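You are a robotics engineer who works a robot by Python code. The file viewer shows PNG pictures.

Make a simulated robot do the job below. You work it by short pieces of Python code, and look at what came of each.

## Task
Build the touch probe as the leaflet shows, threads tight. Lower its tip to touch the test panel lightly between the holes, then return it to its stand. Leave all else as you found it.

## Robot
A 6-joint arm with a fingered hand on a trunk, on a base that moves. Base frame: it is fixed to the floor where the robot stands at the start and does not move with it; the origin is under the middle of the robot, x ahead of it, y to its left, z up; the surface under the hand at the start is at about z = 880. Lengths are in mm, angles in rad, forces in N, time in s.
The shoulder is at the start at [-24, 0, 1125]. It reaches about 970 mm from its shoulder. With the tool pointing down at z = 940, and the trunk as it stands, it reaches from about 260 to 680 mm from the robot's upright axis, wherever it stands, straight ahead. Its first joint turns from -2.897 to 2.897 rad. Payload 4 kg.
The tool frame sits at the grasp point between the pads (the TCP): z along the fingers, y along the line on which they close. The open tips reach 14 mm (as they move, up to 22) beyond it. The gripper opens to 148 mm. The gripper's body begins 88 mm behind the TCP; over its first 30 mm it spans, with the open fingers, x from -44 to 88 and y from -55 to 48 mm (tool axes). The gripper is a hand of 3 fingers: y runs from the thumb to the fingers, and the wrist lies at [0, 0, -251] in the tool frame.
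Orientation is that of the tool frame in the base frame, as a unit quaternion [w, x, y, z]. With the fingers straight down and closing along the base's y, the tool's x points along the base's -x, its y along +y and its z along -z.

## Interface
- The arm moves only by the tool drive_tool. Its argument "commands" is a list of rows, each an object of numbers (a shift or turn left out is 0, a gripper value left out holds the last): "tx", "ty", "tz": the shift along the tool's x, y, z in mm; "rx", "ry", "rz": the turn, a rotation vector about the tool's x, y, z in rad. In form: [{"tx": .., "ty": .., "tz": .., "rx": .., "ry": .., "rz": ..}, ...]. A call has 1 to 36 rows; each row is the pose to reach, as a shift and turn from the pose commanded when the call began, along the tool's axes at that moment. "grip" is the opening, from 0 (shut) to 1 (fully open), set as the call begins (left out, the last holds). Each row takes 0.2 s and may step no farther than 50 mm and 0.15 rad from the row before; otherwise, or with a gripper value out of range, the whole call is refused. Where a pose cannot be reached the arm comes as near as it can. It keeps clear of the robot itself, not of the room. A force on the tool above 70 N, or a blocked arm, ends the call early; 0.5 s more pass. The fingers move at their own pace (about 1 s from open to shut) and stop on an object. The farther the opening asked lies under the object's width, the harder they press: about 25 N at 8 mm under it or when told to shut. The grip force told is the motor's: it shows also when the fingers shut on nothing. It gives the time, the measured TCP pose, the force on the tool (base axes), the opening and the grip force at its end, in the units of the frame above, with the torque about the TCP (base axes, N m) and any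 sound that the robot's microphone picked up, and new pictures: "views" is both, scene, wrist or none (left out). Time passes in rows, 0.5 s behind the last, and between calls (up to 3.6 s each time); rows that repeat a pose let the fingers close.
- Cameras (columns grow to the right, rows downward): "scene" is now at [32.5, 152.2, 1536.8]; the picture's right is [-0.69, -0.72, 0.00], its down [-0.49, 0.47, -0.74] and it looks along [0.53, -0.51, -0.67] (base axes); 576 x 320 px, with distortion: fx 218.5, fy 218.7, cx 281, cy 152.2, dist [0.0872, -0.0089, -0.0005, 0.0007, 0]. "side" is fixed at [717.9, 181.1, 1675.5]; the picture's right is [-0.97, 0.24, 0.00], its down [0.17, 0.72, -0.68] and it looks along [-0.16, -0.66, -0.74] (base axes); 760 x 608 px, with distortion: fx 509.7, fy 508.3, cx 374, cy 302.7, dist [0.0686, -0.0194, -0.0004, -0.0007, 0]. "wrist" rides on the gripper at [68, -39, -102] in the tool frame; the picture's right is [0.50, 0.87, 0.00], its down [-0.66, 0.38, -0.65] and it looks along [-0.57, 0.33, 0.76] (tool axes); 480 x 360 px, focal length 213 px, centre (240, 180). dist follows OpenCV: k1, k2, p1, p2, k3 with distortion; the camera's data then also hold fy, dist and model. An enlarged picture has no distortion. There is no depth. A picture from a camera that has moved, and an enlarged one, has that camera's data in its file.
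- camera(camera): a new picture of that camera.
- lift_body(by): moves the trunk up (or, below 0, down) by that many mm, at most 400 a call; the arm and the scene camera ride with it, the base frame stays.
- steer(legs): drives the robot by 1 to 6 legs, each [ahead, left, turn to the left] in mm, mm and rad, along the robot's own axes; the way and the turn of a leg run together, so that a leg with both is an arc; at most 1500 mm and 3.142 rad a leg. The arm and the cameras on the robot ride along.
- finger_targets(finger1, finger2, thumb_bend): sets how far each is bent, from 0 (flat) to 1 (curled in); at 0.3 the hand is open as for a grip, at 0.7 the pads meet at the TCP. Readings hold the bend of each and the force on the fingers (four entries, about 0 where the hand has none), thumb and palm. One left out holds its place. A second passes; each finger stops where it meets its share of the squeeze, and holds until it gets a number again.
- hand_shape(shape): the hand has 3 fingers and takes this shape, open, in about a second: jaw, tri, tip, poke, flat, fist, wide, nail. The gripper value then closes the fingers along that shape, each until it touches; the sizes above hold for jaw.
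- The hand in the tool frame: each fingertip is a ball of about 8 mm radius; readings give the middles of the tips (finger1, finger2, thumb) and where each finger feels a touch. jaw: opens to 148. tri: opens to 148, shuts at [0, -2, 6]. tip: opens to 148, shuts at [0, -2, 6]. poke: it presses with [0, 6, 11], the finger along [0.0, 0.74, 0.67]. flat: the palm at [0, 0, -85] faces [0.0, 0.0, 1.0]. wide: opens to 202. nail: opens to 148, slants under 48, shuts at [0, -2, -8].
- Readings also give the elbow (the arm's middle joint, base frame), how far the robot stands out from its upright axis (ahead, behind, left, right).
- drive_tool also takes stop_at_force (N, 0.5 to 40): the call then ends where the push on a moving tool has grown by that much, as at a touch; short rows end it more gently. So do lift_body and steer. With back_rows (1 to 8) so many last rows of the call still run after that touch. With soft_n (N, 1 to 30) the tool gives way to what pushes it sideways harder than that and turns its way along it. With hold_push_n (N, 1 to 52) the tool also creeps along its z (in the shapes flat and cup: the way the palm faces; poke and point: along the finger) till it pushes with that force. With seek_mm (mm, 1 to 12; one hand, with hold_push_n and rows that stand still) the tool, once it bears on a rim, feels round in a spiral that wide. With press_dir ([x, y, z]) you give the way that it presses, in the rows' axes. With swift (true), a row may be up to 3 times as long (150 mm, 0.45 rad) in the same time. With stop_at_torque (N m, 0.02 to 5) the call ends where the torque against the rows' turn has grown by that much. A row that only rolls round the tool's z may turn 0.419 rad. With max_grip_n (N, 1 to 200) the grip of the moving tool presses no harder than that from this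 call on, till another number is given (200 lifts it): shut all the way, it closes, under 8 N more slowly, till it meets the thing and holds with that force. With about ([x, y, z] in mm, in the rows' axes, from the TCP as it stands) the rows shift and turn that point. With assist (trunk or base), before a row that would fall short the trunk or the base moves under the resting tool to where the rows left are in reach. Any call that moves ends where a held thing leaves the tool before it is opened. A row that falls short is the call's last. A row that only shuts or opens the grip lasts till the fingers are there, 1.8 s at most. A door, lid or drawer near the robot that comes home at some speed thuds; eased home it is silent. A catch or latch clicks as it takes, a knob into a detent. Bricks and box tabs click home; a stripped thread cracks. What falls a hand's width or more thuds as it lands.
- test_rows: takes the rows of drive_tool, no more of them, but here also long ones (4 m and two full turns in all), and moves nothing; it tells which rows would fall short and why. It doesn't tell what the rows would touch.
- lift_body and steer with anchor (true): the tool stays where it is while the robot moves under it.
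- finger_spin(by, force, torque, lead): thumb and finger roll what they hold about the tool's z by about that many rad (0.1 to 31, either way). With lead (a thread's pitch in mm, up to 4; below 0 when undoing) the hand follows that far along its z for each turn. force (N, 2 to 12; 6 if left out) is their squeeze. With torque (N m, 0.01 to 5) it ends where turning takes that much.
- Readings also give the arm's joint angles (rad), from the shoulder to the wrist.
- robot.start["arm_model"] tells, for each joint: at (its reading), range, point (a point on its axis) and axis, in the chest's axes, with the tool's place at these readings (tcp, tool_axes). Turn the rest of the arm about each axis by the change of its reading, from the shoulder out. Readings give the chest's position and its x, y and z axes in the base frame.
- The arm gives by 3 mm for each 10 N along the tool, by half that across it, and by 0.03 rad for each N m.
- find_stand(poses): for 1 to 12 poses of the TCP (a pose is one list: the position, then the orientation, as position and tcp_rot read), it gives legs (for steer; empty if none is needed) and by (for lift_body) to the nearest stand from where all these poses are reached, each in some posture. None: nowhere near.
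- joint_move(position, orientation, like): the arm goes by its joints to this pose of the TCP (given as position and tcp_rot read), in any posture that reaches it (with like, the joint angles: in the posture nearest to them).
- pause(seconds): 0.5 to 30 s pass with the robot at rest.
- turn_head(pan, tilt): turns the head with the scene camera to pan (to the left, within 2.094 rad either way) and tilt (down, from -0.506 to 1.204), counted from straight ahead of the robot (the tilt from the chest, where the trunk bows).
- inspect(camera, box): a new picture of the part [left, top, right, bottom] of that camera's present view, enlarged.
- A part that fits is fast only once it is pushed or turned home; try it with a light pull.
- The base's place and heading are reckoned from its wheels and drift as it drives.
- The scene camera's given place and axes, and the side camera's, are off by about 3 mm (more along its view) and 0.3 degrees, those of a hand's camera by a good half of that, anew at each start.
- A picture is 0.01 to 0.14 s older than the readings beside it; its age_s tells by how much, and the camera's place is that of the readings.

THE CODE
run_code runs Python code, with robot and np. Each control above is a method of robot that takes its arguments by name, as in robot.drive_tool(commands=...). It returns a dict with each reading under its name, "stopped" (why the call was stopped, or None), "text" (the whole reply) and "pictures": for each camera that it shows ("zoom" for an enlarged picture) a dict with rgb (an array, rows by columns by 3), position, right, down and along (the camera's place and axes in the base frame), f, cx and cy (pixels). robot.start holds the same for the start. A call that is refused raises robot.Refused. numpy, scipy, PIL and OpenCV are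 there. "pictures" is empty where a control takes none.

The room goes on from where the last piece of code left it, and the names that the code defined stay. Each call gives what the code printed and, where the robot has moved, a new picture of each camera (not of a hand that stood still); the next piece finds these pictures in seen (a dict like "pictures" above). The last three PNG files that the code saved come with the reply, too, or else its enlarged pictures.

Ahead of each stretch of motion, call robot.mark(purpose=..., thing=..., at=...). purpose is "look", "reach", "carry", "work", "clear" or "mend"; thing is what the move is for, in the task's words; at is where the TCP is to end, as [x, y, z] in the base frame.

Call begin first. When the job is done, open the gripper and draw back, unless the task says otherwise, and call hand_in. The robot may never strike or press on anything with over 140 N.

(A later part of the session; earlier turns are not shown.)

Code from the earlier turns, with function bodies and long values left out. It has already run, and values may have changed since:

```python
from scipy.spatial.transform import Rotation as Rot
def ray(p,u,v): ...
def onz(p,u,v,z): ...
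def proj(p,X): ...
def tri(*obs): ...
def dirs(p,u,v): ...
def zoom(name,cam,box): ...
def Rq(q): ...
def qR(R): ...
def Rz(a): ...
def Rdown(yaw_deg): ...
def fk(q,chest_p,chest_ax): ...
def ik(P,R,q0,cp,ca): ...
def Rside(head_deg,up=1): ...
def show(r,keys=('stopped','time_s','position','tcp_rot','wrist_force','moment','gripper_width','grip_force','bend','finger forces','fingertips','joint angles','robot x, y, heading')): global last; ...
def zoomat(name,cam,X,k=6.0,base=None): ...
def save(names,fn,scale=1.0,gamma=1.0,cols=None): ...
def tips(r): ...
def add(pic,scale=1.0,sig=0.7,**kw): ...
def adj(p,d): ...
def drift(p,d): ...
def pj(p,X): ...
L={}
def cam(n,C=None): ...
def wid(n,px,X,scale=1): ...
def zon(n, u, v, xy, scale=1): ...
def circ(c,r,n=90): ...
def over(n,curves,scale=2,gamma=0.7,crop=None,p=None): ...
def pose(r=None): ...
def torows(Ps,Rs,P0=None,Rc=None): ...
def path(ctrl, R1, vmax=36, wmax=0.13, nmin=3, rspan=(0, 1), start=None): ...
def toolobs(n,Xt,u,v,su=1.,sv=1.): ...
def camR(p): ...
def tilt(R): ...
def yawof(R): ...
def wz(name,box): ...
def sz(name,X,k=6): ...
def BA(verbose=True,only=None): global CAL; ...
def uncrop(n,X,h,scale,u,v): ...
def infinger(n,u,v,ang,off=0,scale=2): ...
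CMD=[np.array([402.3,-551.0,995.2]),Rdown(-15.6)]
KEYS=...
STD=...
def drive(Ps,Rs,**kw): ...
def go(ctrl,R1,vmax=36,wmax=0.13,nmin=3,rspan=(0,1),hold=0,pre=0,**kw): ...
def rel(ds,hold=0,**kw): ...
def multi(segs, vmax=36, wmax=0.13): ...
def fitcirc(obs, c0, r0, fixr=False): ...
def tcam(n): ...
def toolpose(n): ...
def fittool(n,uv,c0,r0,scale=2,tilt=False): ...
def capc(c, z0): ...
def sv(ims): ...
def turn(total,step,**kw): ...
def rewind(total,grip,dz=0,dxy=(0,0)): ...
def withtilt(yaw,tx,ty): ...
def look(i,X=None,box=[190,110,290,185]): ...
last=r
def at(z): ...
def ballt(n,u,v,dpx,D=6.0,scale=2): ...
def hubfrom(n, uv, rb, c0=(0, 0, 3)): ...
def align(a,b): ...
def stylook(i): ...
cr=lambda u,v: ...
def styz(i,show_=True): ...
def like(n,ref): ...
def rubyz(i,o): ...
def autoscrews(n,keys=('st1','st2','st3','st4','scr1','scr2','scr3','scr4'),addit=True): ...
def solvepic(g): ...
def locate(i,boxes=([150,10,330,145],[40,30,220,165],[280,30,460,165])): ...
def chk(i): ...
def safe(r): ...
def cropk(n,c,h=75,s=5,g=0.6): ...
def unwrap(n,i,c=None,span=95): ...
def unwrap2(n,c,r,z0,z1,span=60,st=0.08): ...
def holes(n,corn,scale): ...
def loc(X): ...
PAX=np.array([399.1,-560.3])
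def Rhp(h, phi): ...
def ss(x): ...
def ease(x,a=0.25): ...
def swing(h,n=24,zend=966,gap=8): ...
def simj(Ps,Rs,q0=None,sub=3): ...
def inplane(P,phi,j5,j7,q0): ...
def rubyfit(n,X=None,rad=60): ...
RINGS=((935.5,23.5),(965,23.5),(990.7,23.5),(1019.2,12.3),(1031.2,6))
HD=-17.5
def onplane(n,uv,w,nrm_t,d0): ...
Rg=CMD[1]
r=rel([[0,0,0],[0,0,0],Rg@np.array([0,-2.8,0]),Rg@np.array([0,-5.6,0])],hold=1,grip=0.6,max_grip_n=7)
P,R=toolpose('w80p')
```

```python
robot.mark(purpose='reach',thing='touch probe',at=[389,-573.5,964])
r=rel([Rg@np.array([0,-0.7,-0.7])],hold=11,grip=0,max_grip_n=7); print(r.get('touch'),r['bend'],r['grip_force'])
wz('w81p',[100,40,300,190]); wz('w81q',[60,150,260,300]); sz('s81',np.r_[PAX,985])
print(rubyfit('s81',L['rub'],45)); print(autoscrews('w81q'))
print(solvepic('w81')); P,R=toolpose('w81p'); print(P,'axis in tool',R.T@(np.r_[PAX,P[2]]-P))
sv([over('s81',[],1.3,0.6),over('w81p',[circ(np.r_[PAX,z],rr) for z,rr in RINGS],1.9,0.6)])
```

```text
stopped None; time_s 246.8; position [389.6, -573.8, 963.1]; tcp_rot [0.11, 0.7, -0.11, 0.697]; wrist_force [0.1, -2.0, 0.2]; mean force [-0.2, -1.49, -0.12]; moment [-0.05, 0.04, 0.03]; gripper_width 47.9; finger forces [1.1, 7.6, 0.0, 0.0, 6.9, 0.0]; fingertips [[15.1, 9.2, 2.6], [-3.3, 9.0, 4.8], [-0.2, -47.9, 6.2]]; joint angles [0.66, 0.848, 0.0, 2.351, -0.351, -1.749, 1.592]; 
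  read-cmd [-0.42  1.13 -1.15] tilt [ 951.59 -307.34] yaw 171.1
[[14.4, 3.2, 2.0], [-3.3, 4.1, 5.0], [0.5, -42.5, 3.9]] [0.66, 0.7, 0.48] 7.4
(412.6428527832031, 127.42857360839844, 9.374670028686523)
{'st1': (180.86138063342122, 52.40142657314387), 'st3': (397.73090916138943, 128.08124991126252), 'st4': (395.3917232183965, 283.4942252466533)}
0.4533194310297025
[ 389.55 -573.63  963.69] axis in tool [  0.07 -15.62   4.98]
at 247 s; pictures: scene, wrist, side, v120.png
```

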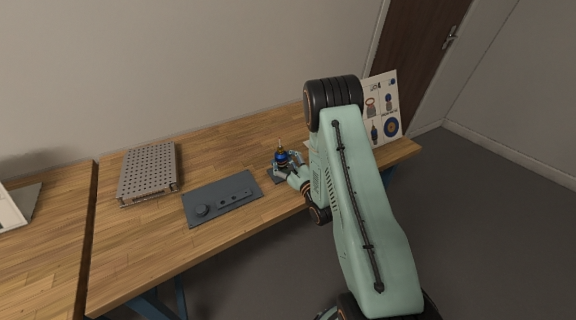

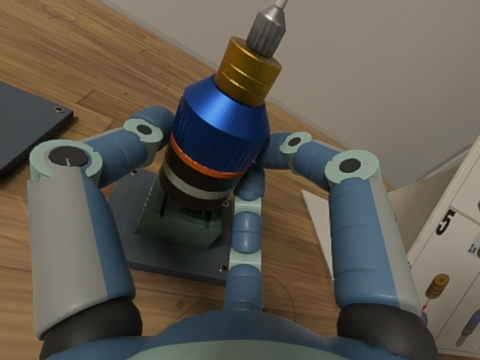

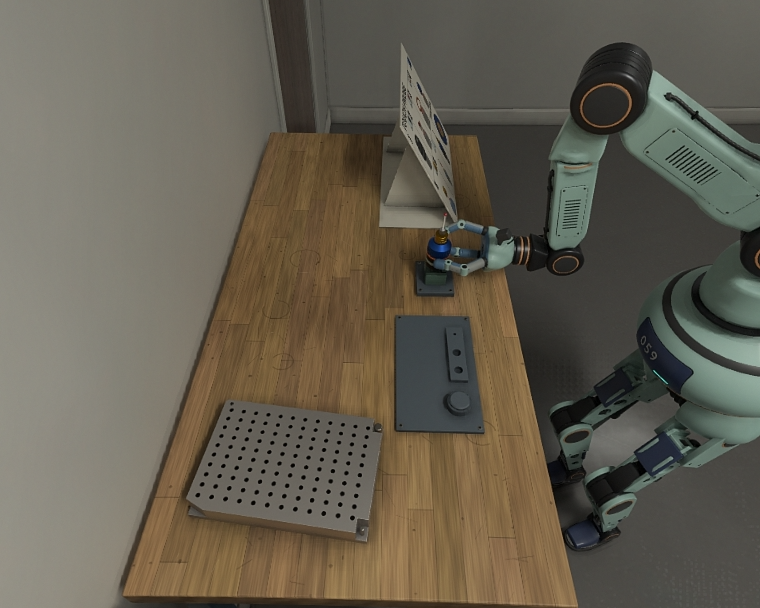

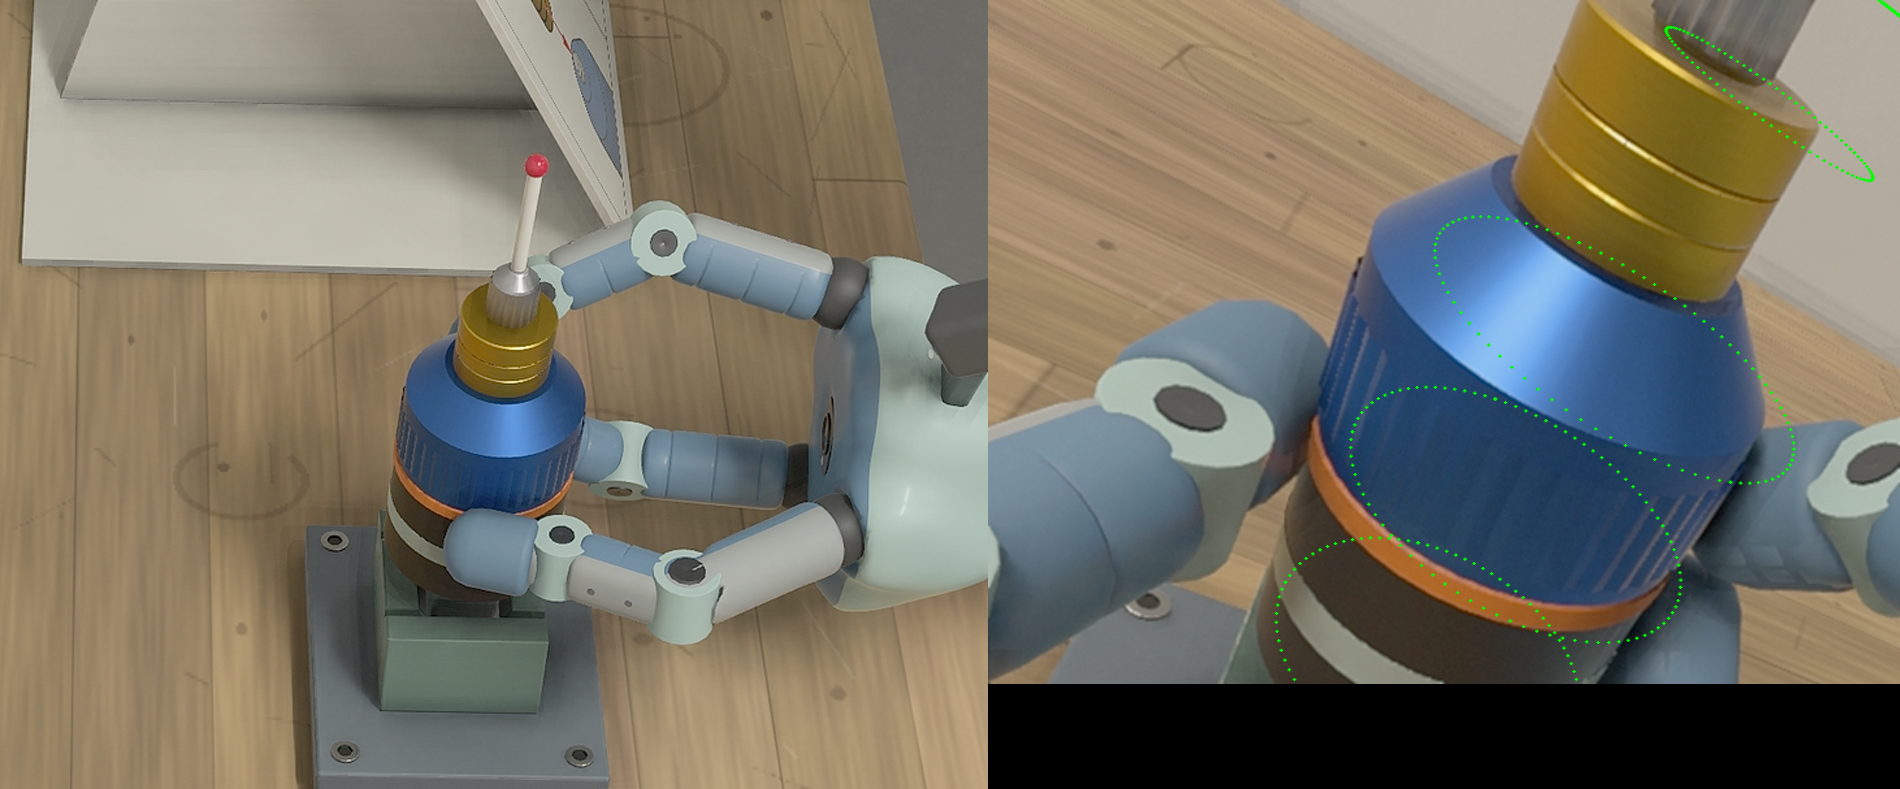

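```python
robot.mark(purpose='mend',thing='touch probe',at=[387.5,-576,964])
r=rel([Rg@np.array([0.3,2.6,-0.7]),Rg@np.array([0.6,5.2,-1.5])]); print(r.get('touch'),r['bend'],r['grip_force'])
r=robot.finger_targets(finger1=0.642,finger2=0.642,thumb_bend=0.43); show(r,KEYS); print(r.get('touch'),r['bend'],r['grip_force'])
r=rel([Rg@np.array([0,-1.6,0])],hold=1,max_grip_n=32); print(r.get('touch'),r['bend'],r['grip_force'])
wz('w82p',[100,40,300,190]); wz('w82q',[60,150,260,300]); sz('s82',np.r_[PAX,985])
print(rubyfit('s82',L['rub'],45)); print(autoscrews('w82q'))
print(solvepic('w82')); P,R=toolpose('w82p'); print(P,'axis in tool',R.T@(np.r_[PAX,P[2]]-P))
sv([over('s82',[],1.3,0.6),over('w82p',[circ(np.r_[PAX,z],rr) for z,rr in RINGS],1.9,0.6)])
```

```text
stopped None; time_s 248.3; position [386.7, -577.7, 963.0]; tcp_rot [0.109, 0.7, -0.111, 0.697]; wrist_force [1.3, 0.3, -1.0]; moment [-0.02, 0.01, 0.03]; gripper_width 48.9; finger forces [1.7, 6.9, 0.0, 0.0, 9.2, 0.0]; fingertips [[15.5, 7.6, 2.7], [-4.1, 6.8, 5.2], [-0.2, -50.6, 6.0]]; joint angles [0.677, 0.848, 0.0, 2.353, -0.37, -1.747, 1.592]; 
  read-cmd [-0.32  1.74 -1.85] tilt [ 951.59 -307.33] yaw 137.4
[[14.2, 1.9, 1.9], [-3.9, 2.0, 3.6], [-0.1, -44.8, 4.1]] [0.67, 0.7, 0.47] 7.1
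stopped None; time_s 249.6; position [385.7, -578.0, 964.3]; tcp_rot [0.109, 0.7, -0.111, 0.697]; wrist_force [-0.6, -0.8, 0.6]; mean force [0.12, -0.03, -0.29]; moment [-0.02, 0.0, 0.0]; gripper_width 54.6; finger forces [0.2, 0.1, 0.1, 0.0, 0.0, 0.0]; fingertips [[17.9, 10.5, 2.5], [-11.8, 10.1, 5.0], [0.3, -57.5, 6.7]]; joint angles [0.677, 0.846, 0.0, 2.353, -0.368, -1.747, 1.592]; 
None [0.64, 0.66, 0.45] 0.6
stopped None; time_s 250.5; position [386.4, -577.4, 965.6]; tcp_rot [0.109, 0.7, -0.11, 0.698]; wrist_force [-0.3, 0.4, 0.5]; moment [0.0, -0.02, -0.01]; gripper_width 54.2; finger forces [0.5, 0.0, 0.0, 0.0, 0.0, 0.1]; fingertips [[17.9, 10.5, 2.5], [-12.5, 13.6, 4.7], [0.3, -57.5, 6.7]]; joint angles [0.675, 0.846, 0.0, 2.356, -0.365, -1.749, 1.592]; 
  read-cmd [-1.1   0.51  0.75] tilt [ 952.09 -305.8 ] yaw 144.5
[[18.1, 3.6, 4.9], None, None] [0.65, 0.65, 0.45] 0.1
(396.1842041015625, 108.86842346191406, 9.415852546691895)
{'st1': (168.32172655844198, 45.35105201752011), 'st3': (386.7941596116373, 121.85968058319999), 'st4': (380.9806049840047, 273.0078174300565)}
1.165345433832646
[ 385.7  -577.17  965.13] axis in tool [  0.1  -20.19   7.51]
at 251 s; pictures: scene, wrist, side, v121.png
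```

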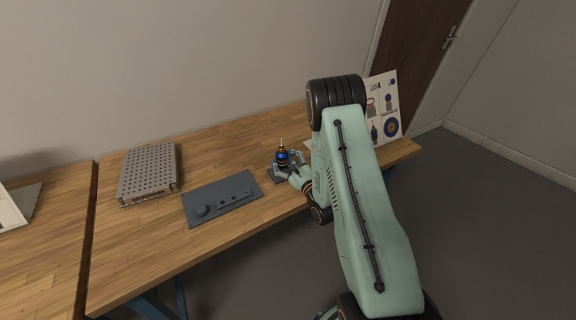

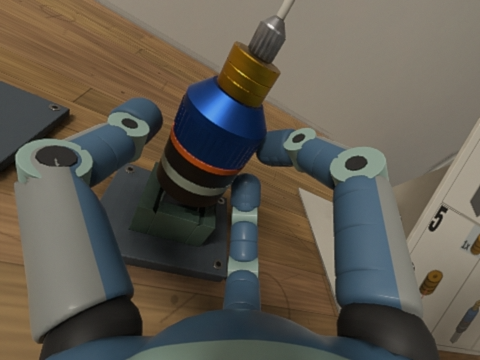

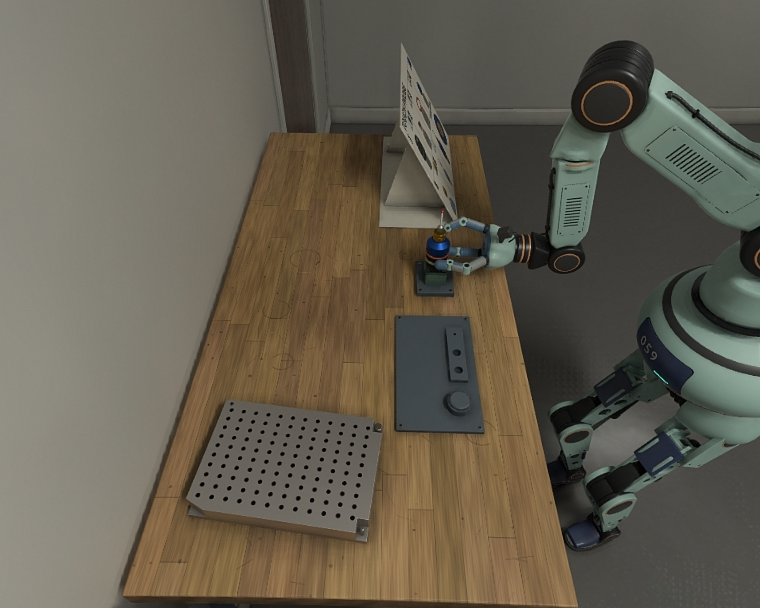

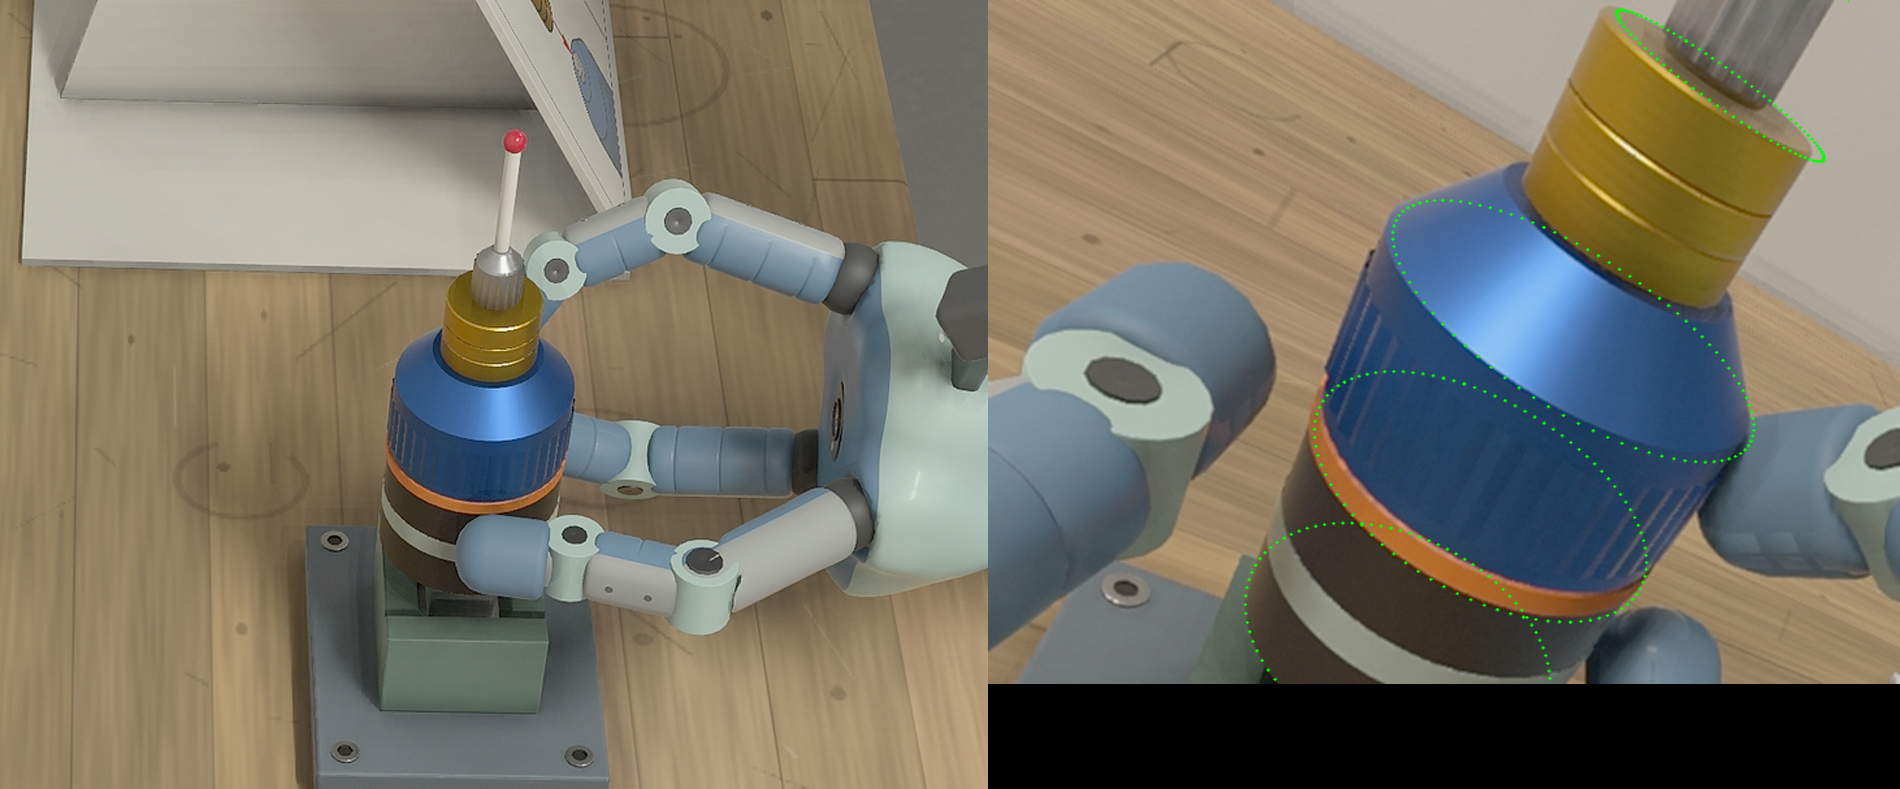

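```python
Pb,Rb=toolpose('w82p'); off=np.array([1.3,-1.0,0.0])
def tpose(ax_y,ax_z,z,th,h=HD):
    R=Rside(h,1)@Rot.from_rotvec([0,0,np.radians(th)]).as_matrix()
    return np.r_[PAX,z]-Rside(h,1)@np.array([0,ax_y,ax_z])+off,R
print(CMD[0]-Pb)
robot.mark(purpose='reach',thing='touch probe',at=[388.5,-574,962])
P1,R1=tpose(-17.8,6.2,962.3,3.0)
r=go([P1],R1,nmin=2,hold=1); print(r.get('touch'),r['bend'],r['grip_force'])
r=robot.finger_targets(thumb_bend=0.64); show(r,KEYS); print(r.get('touch'),r['bend'],r['grip_force'])
wz('w83p',[100,40,300,190]); wz('w83q',[60,150,260,300]); sz('s83',np.r_[PAX,985])
print(rubyfit('s83',L['rub'],45)); print(autoscrews('w83q'))
print(solvepic('w83')); P,R=toolpose('w83p'); print(P,'axis in tool',R.T@(np.r_[PAX,P[2]]-P))
sv([over('s83',[],1.3,0.6),over('w83p',[circ(np.r_[PAX,z],rr) for z,rr in RINGS],1.9,0.6)])
```

```text
[ 1.81 -0.75 -0.28]
stopped None; time_s 251.6; position [388.3, -575.4, 961.9]; tcp_rot [0.088, 0.696, -0.129, 0.701]; wrist_force [-0.2, -1.2, 0.9]; moment [-0.01, 0.0, 0.02]; gripper_width 55.1; finger forces [0.3, 0.2, 0.0, 0.0, 0.1, 0.0]; fingertips [[17.8, 10.6, 2.6], [-14.2, 13.4, 5.8], [0.3, -57.5, 6.7]]; joint angles [0.672, 0.855, 0.0, 2.347, -0.37, -1.752, 1.648]; 
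  read-cmd [-0.83  1.01 -0.4 ] tilt [ 952.9  -303.29] yaw 74.2
[None, [-13.7, 4.2, 6.8], None] [0.64, 0.65, 0.45] 0.2
stopped None; time_s 253.0; position [388.2, -575.0, 961.7]; tcp_rot [0.086, 0.696, -0.128, 0.701]; wrist_force [-0.6, 1.0, 0.2]; mean force [-0.22, 1.34, 0.08]; moment [0.09, 0.03, 0.06]; gripper_width 43.5; finger forces [9.4, 5.0, 0.0, 0.0, 15.2, 0.0]; fingertips [[18.4, 10.1, 2.1], [-13.8, 12.3, 5.3], [0.4, -44.9, 10.2]]; joint angles [0.672, 0.855, 0.0, 2.347, -0.372, -1.752, 1.649]; 
[[17.4, 4.8, 3.8], [-13.7, 7.4, 6.4], [0.7, -40.0, 8.7]] [0.65, 0.65, 0.55] 14.6
(390.0, 104.5, 9.394247055053711)
{'st3': (405.19934747468994, 125.0143269519898), 'st4': (399.6483156334418, 277.79956492277944)}
2.82901776491561
[ 387.52 -576.3   962.87] axis in tool [ -1.05 -18.7    6.26]
at 253 s; pictures: scene, wrist, side, v122.png
```

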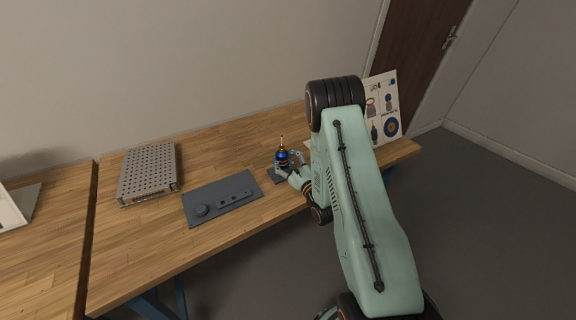

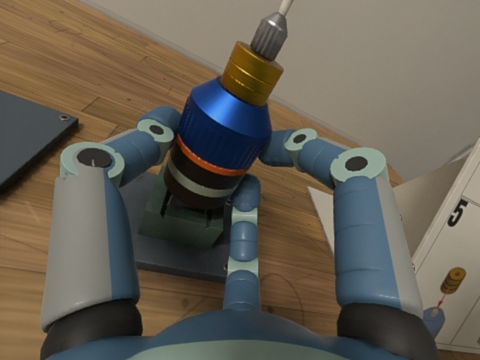

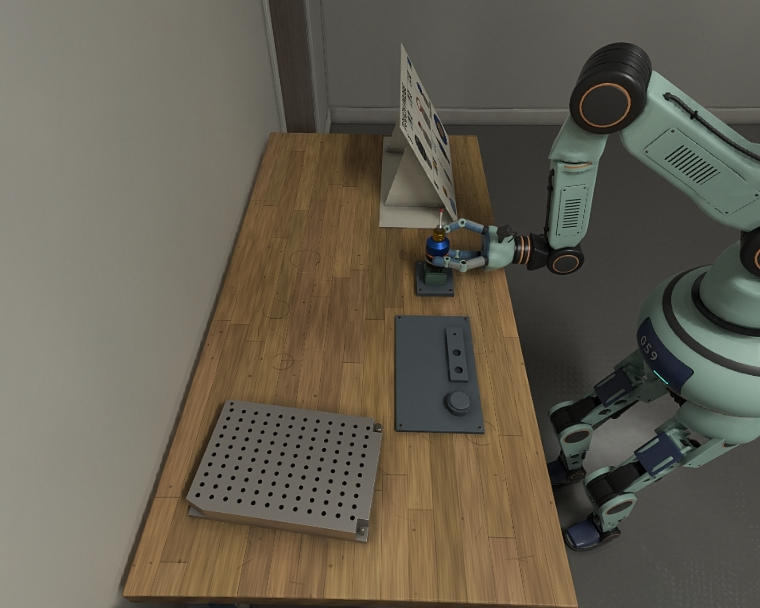

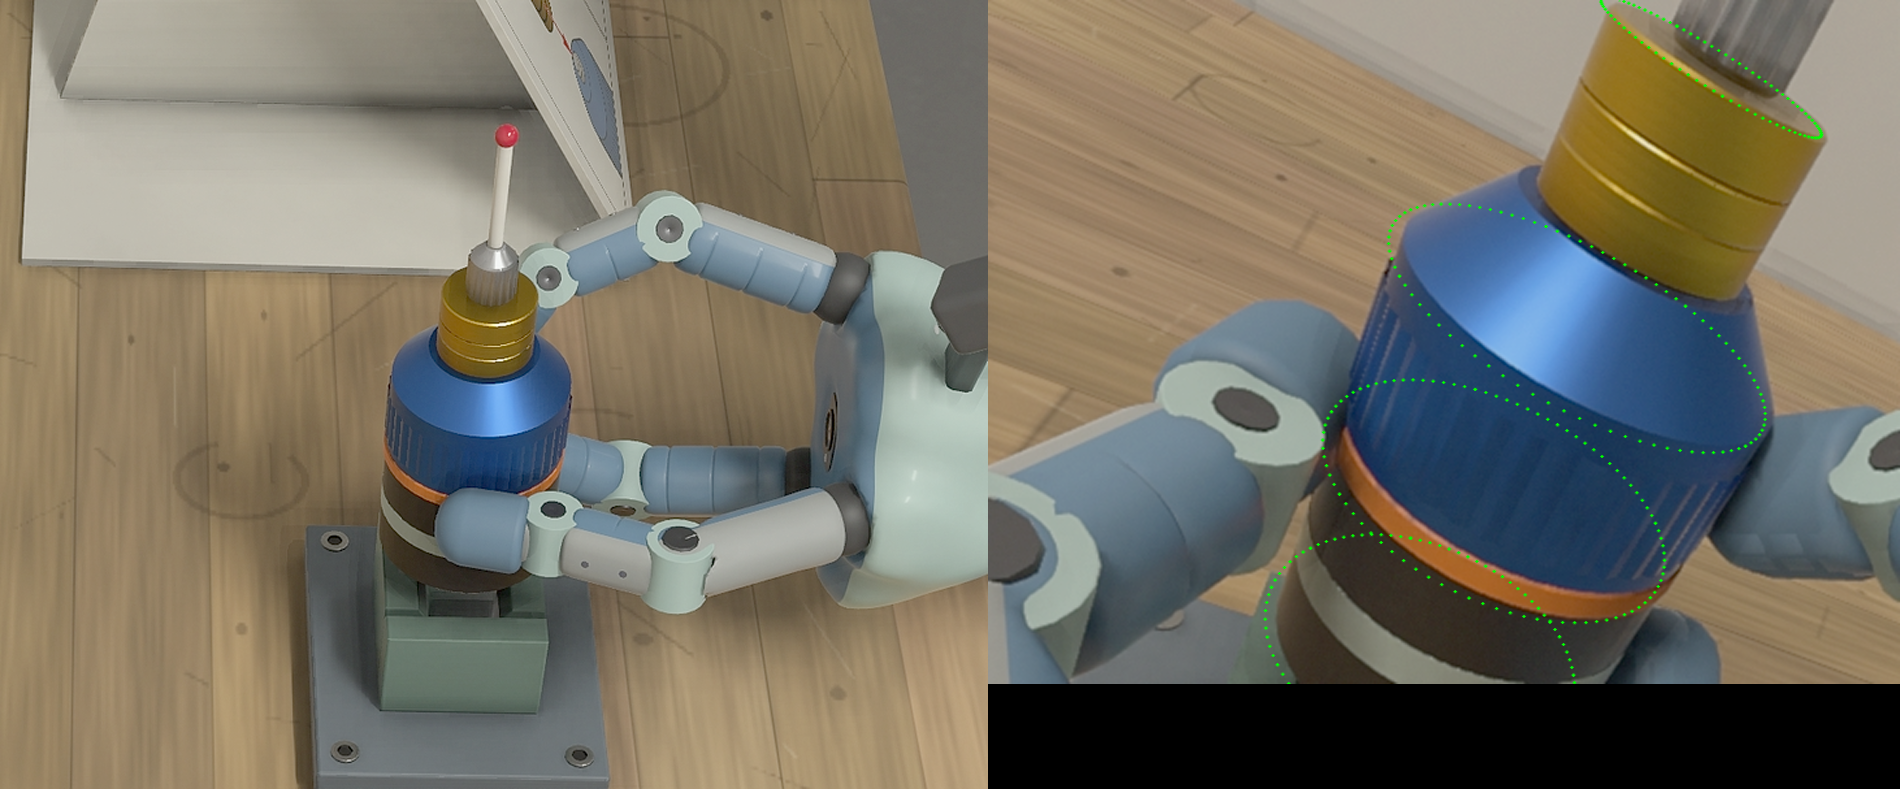

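```python
GRASP=[CMD[0].copy(),CMD[1].copy()]; GREAD=pose(last)
robot.mark(purpose='carry',thing='touch probe',at=[672,-215,1045])
r=rel([[0,0.2,1.5],[0,0.4,5],[0,0.6,10],[0,0.7,14],[0,0.7,16]],hold=2); print(r.get('touch'),r['bend'],r['grip_force'])
wz('w84p',[100,40,300,190]); wz('w84q',[60,150,260,300]); sz('s84',np.r_[PAX,985])
print(rubyfit('s84',L['rub']+[0,0,16],30), pj(cam('s84'),L['rub']+[0,0,16]))
sv([over('w83p',[],1.9,0.6),over('w84p',[],1.9,0.6)]); sv([over('s84',[],1.5,0.6)])
```

```text
stopped stopped in row 4: the held thing left the tool; the commanded pose is now the measured one; time_s 254.2; position [388.8, -574.1, 966.9]; tcp_rot [0.086, 0.696, -0.129, 0.701]; wrist_force [1.2, 1.3, -4.3]; moment [0.08, -0.01, 0.02]; gripper_width 43.6; finger forces [6.3, 3.1, 0.0, 0.0, 12.0, 0.1]; fingertips [[18.1, 15.1, 2.4], [-13.5, 16.0, 5.3], [0.3, -40.9, 10.5]]; joint angles [0.67, 0.838, 0.0, 2.358, -0.368, -1.745, 1.651]; 
  >> stopped in row 4 the held thing left the tool; the commanded pose is now the measured one
  TEXT: ['stopped in row 4: the held thing left the tool; the commanded pose is now the measured one']
  read-cmd [0. 0. 0.] tilt [ 953.74 -300.61] yaw 74.6
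[[17.4, 8.5, 5.1], [-12.5, 10.2, 5.1], [-0.4, -36.4, 10.2]] [0.63, 0.64, 0.57] 10.9
None [402.53  65.53]
at 255 s; pictures: scene, wrist, side, v123.png, v124.png
```

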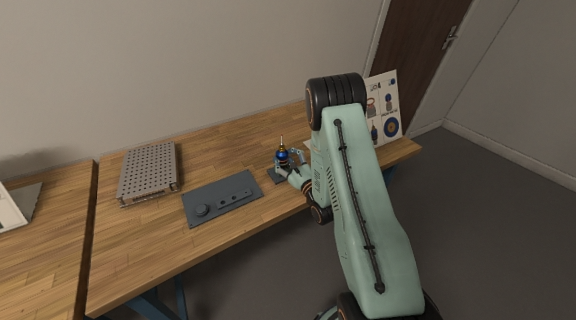

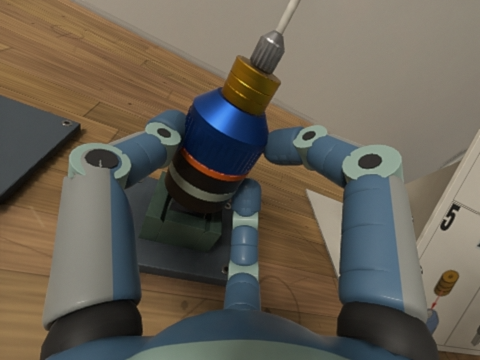

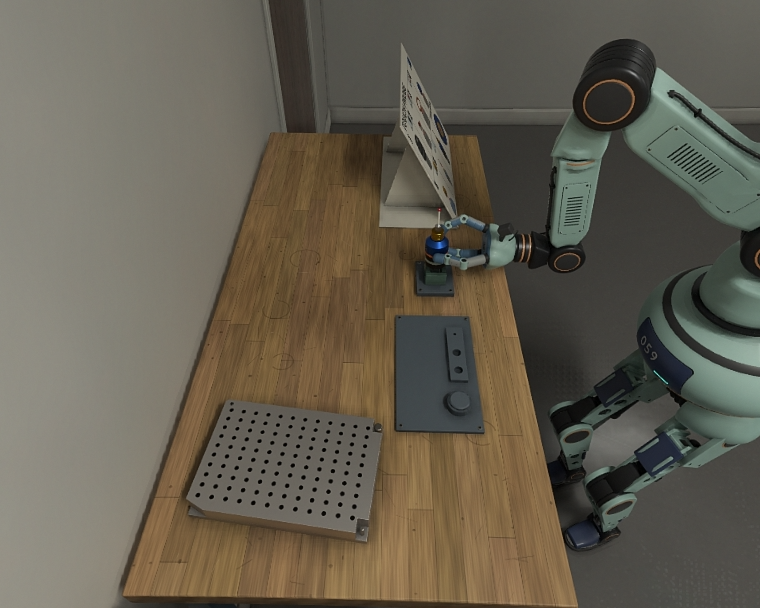

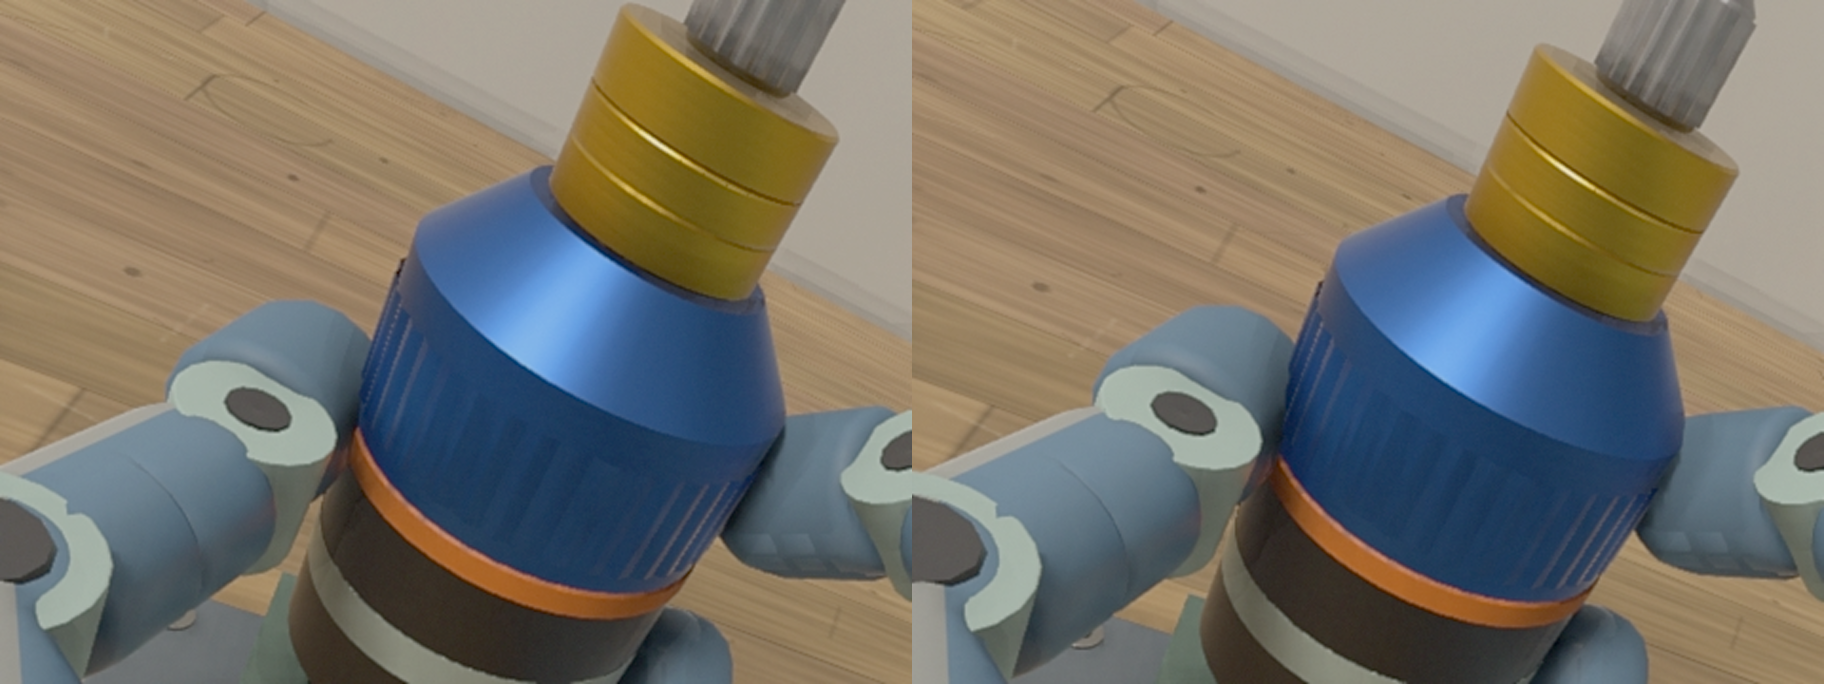

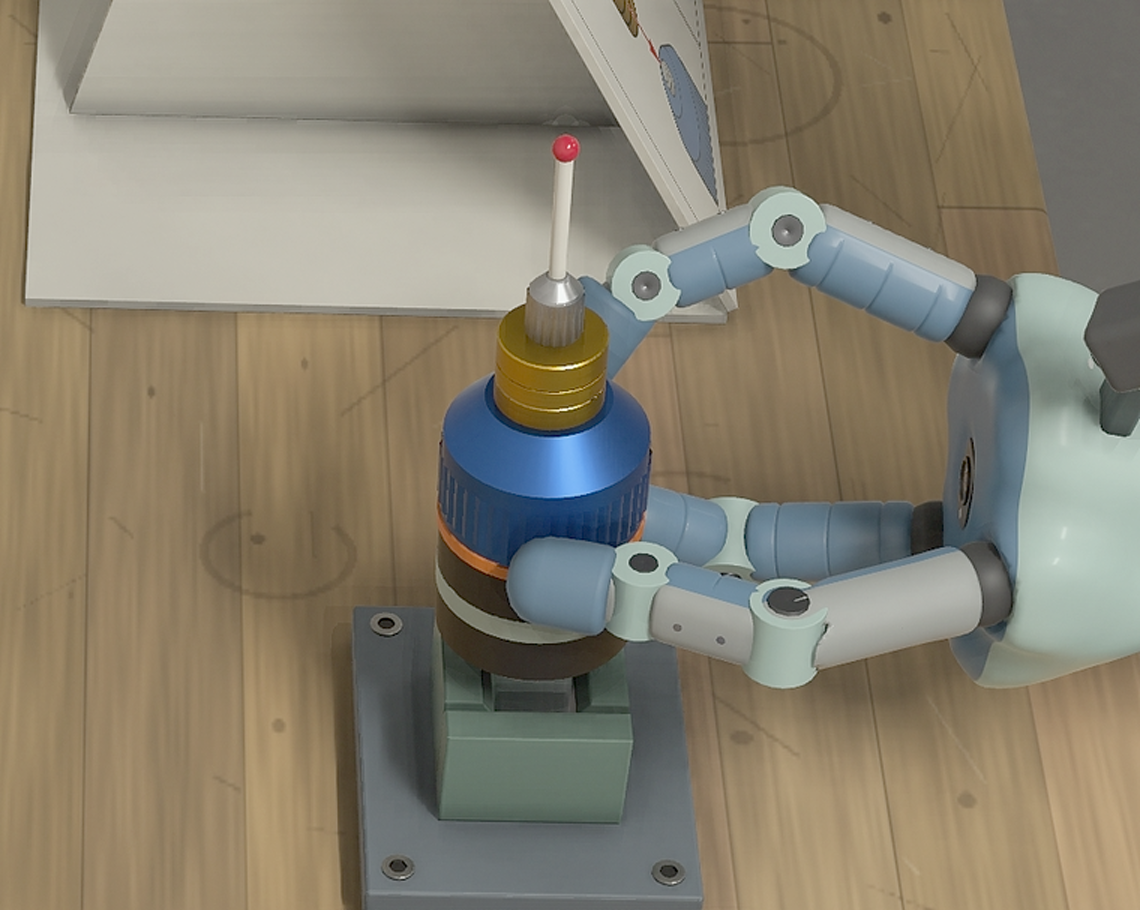

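```python
r=robot.pause(seconds=1.5); show(r,KEYS); print(r.get('touch'),r['bend'],r['grip_force']); print([ (k,r[k]) for k in r if k not in STD])
wz('w85p',[100,40,300,190]); wz('w85q',[60,150,260,300]); sz('s85',np.r_[PAX,985])
print(rubyfit('s84',L['rub'],45),rubyfit('s85',L['rub'],45))
sv([over('w84p',[],1.9,0.6),over('w85p',[],1.9,0.6)]); sv([over('s85',[],1.5,0.6)])
```

```text
stopped None; time_s 257.0; position [387.5, -574.3, 969.0]; tcp_rot [0.084, 0.696, -0.128, 0.702]; wrist_force [-0.5, 3.2, -0.5]; mean force [0.31, 2.71, 0.67]; moment [0.09, -0.02, 0.0]; gripper_width 42.1; finger forces [4.2, 1.9, 0.1, 0.0, 9.2, 0.0]; fingertips [[21.4, 12.0, 2.5], [-15.3, 14.9, 5.0], [0.5, -39.6, 9.9]]; joint angles [0.672, 0.836, 0.0, 2.358, -0.37, -1.747, 1.653]; 
[[20.9, 6.2, 6.8], [-15.9, 9.2, 6.0], [0.0, -37.8, 9.6]] [0.63, 0.63, 0.57] 7.2
[]
(377.4800109863281, 98.5199966430664, 9.461649894714355) (372.72601318359375, 96.97945404052734, 9.511088371276855)
at 257 s; pictures: scene, wrist, side, v125.png, v126.png
```

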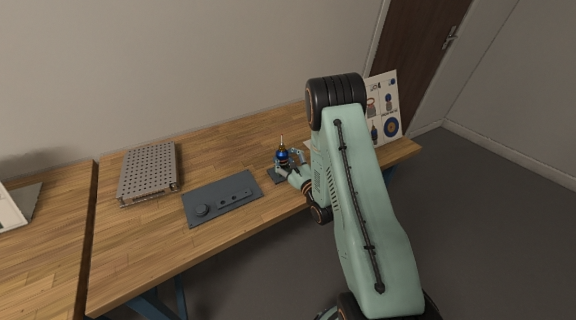

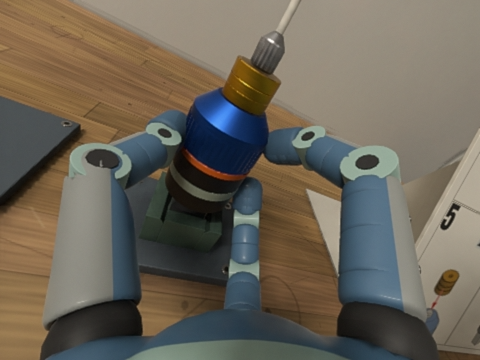

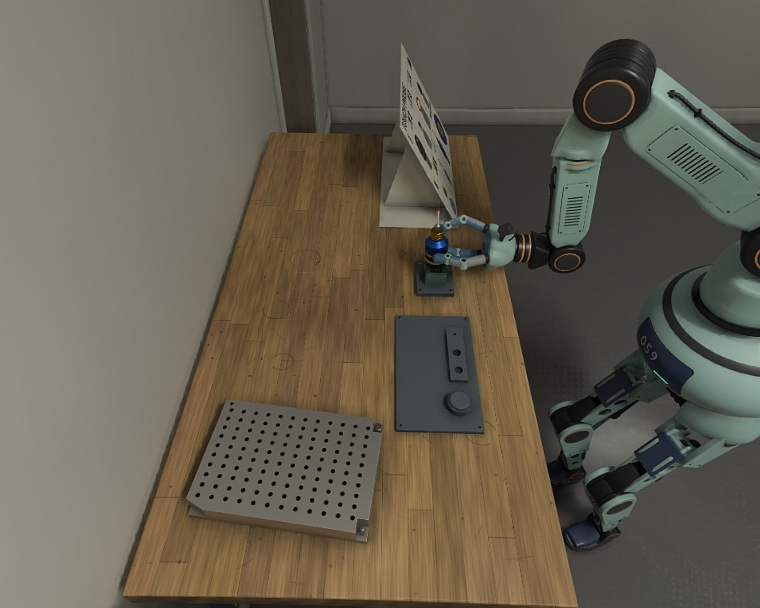

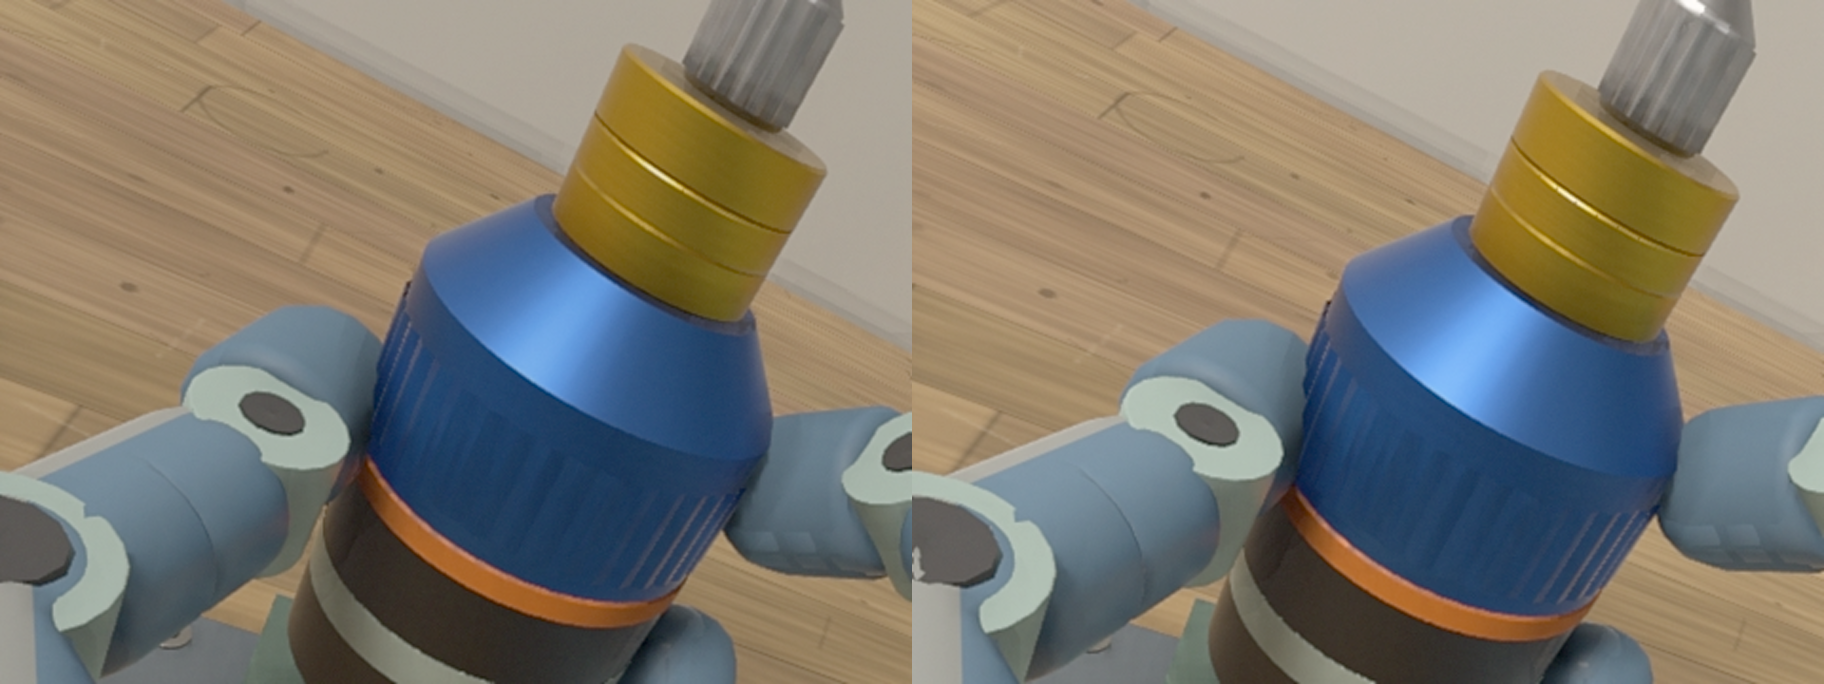

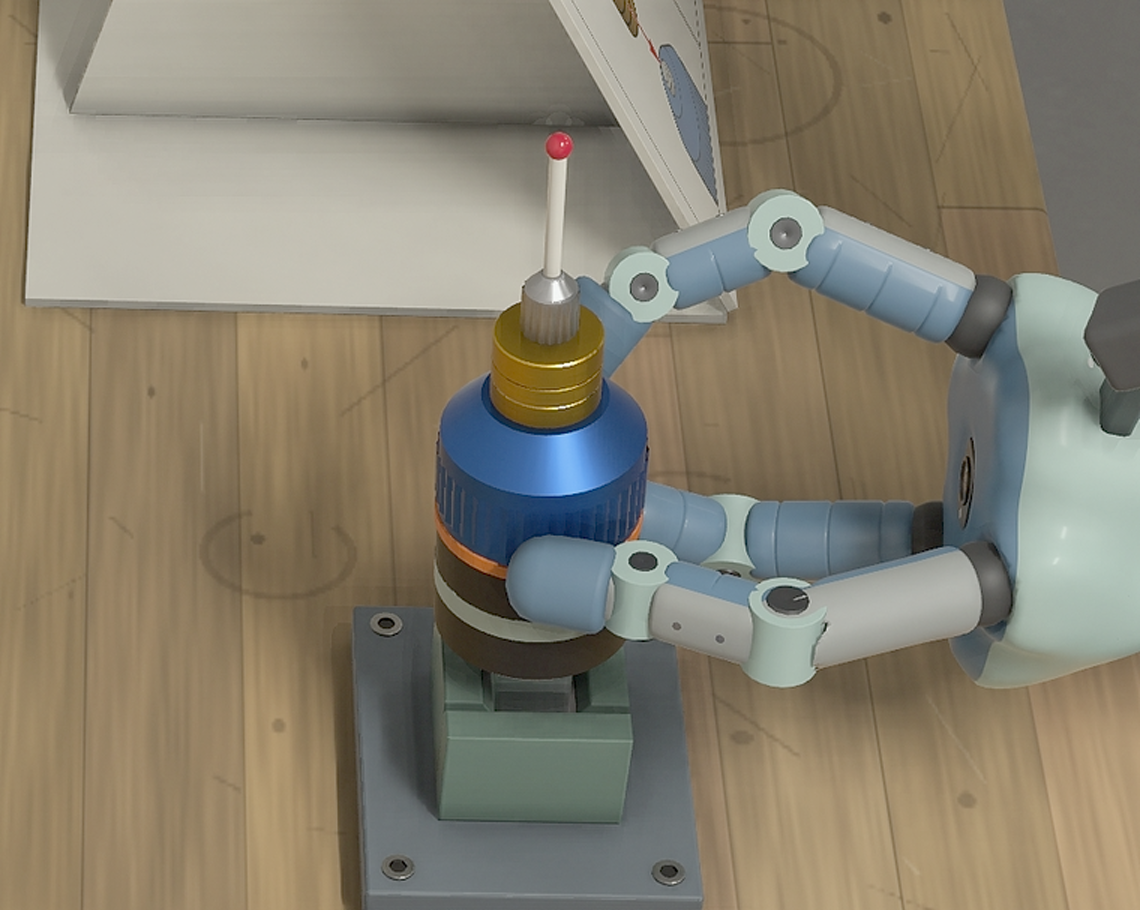

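```python
robot.mark(purpose='mend',thing='touch probe',at=[389,-574.5,964.5])
CMD[:]=pose(last)
off=np.array([0.3,0.0,-0.3])   # the commanded pose is the measured one since the stop
P1,R1=tpose(-16.5,5.2,964.6,0.0)
r=go([P1],R1,nmin=3,pre=1,hold=1,grip=0.6,max_grip_n=7); print(r.get('touch'),r['bend'],r['grip_force'])
wz('w86p',[100,40,300,190]); wz('w86q',[60,150,260,300]); sz('s86',np.r_[PAX,985])
print(rubyfit('s86',L['rub'],45)); print(autoscrews('w86q'))
print(solvepic('w86')); P,R=toolpose('w86p'); print(P,'axis in tool',R.T@(np.r_[PAX,P[2]]-P),R)
sv([over('s86',[],1.3,0.6),over('w86p',[circ(np.r_[PAX,z],rr) for z,rr in RINGS],1.9,0.6)])
```

```text
stopped None; time_s 258.9; position [389.1, -575.7, 963.6]; tcp_rot [0.109, 0.699, -0.106, 0.699]; wrist_force [-0.6, 0.7, 0.8]; moment [0.04, 0.0, 0.0]; gripper_width 88.7; finger forces [0.1, 0.0, 0.0, 0.0, 0.1, 0.1]; fingertips [[45.1, 25.4, 6.4], [-45.1, 26.2, 5.9], [-0.3, -53.5, 6.4]]; joint angles [0.667, 0.855, 0.0, 2.347, -0.365, -1.754, 1.585]; 
  read-cmd [-0.38 -1.23 -0.7 ] tilt [ 953.79 -300.47] yaw -98.7
None [0.46, 0.46, 0.46] 0.1
(399.2149658203125, 105.43925476074219, 9.226792335510254)
{'st1': (175.711518446629, 48.730661045523334), 'st4': (389.41985273407596, 281.84263663878295)}
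0.2649753827684739
[ 388.8  -575.25  963.12] axis in tool [  0.13 -17.37   5.29] [[ 0.   -0.3   0.95]
 [ 0.01 -0.95 -0.3 ]
 [ 1.    0.01  0.  ]]
at 259 s; pictures: scene, wrist, side, v127.png
```

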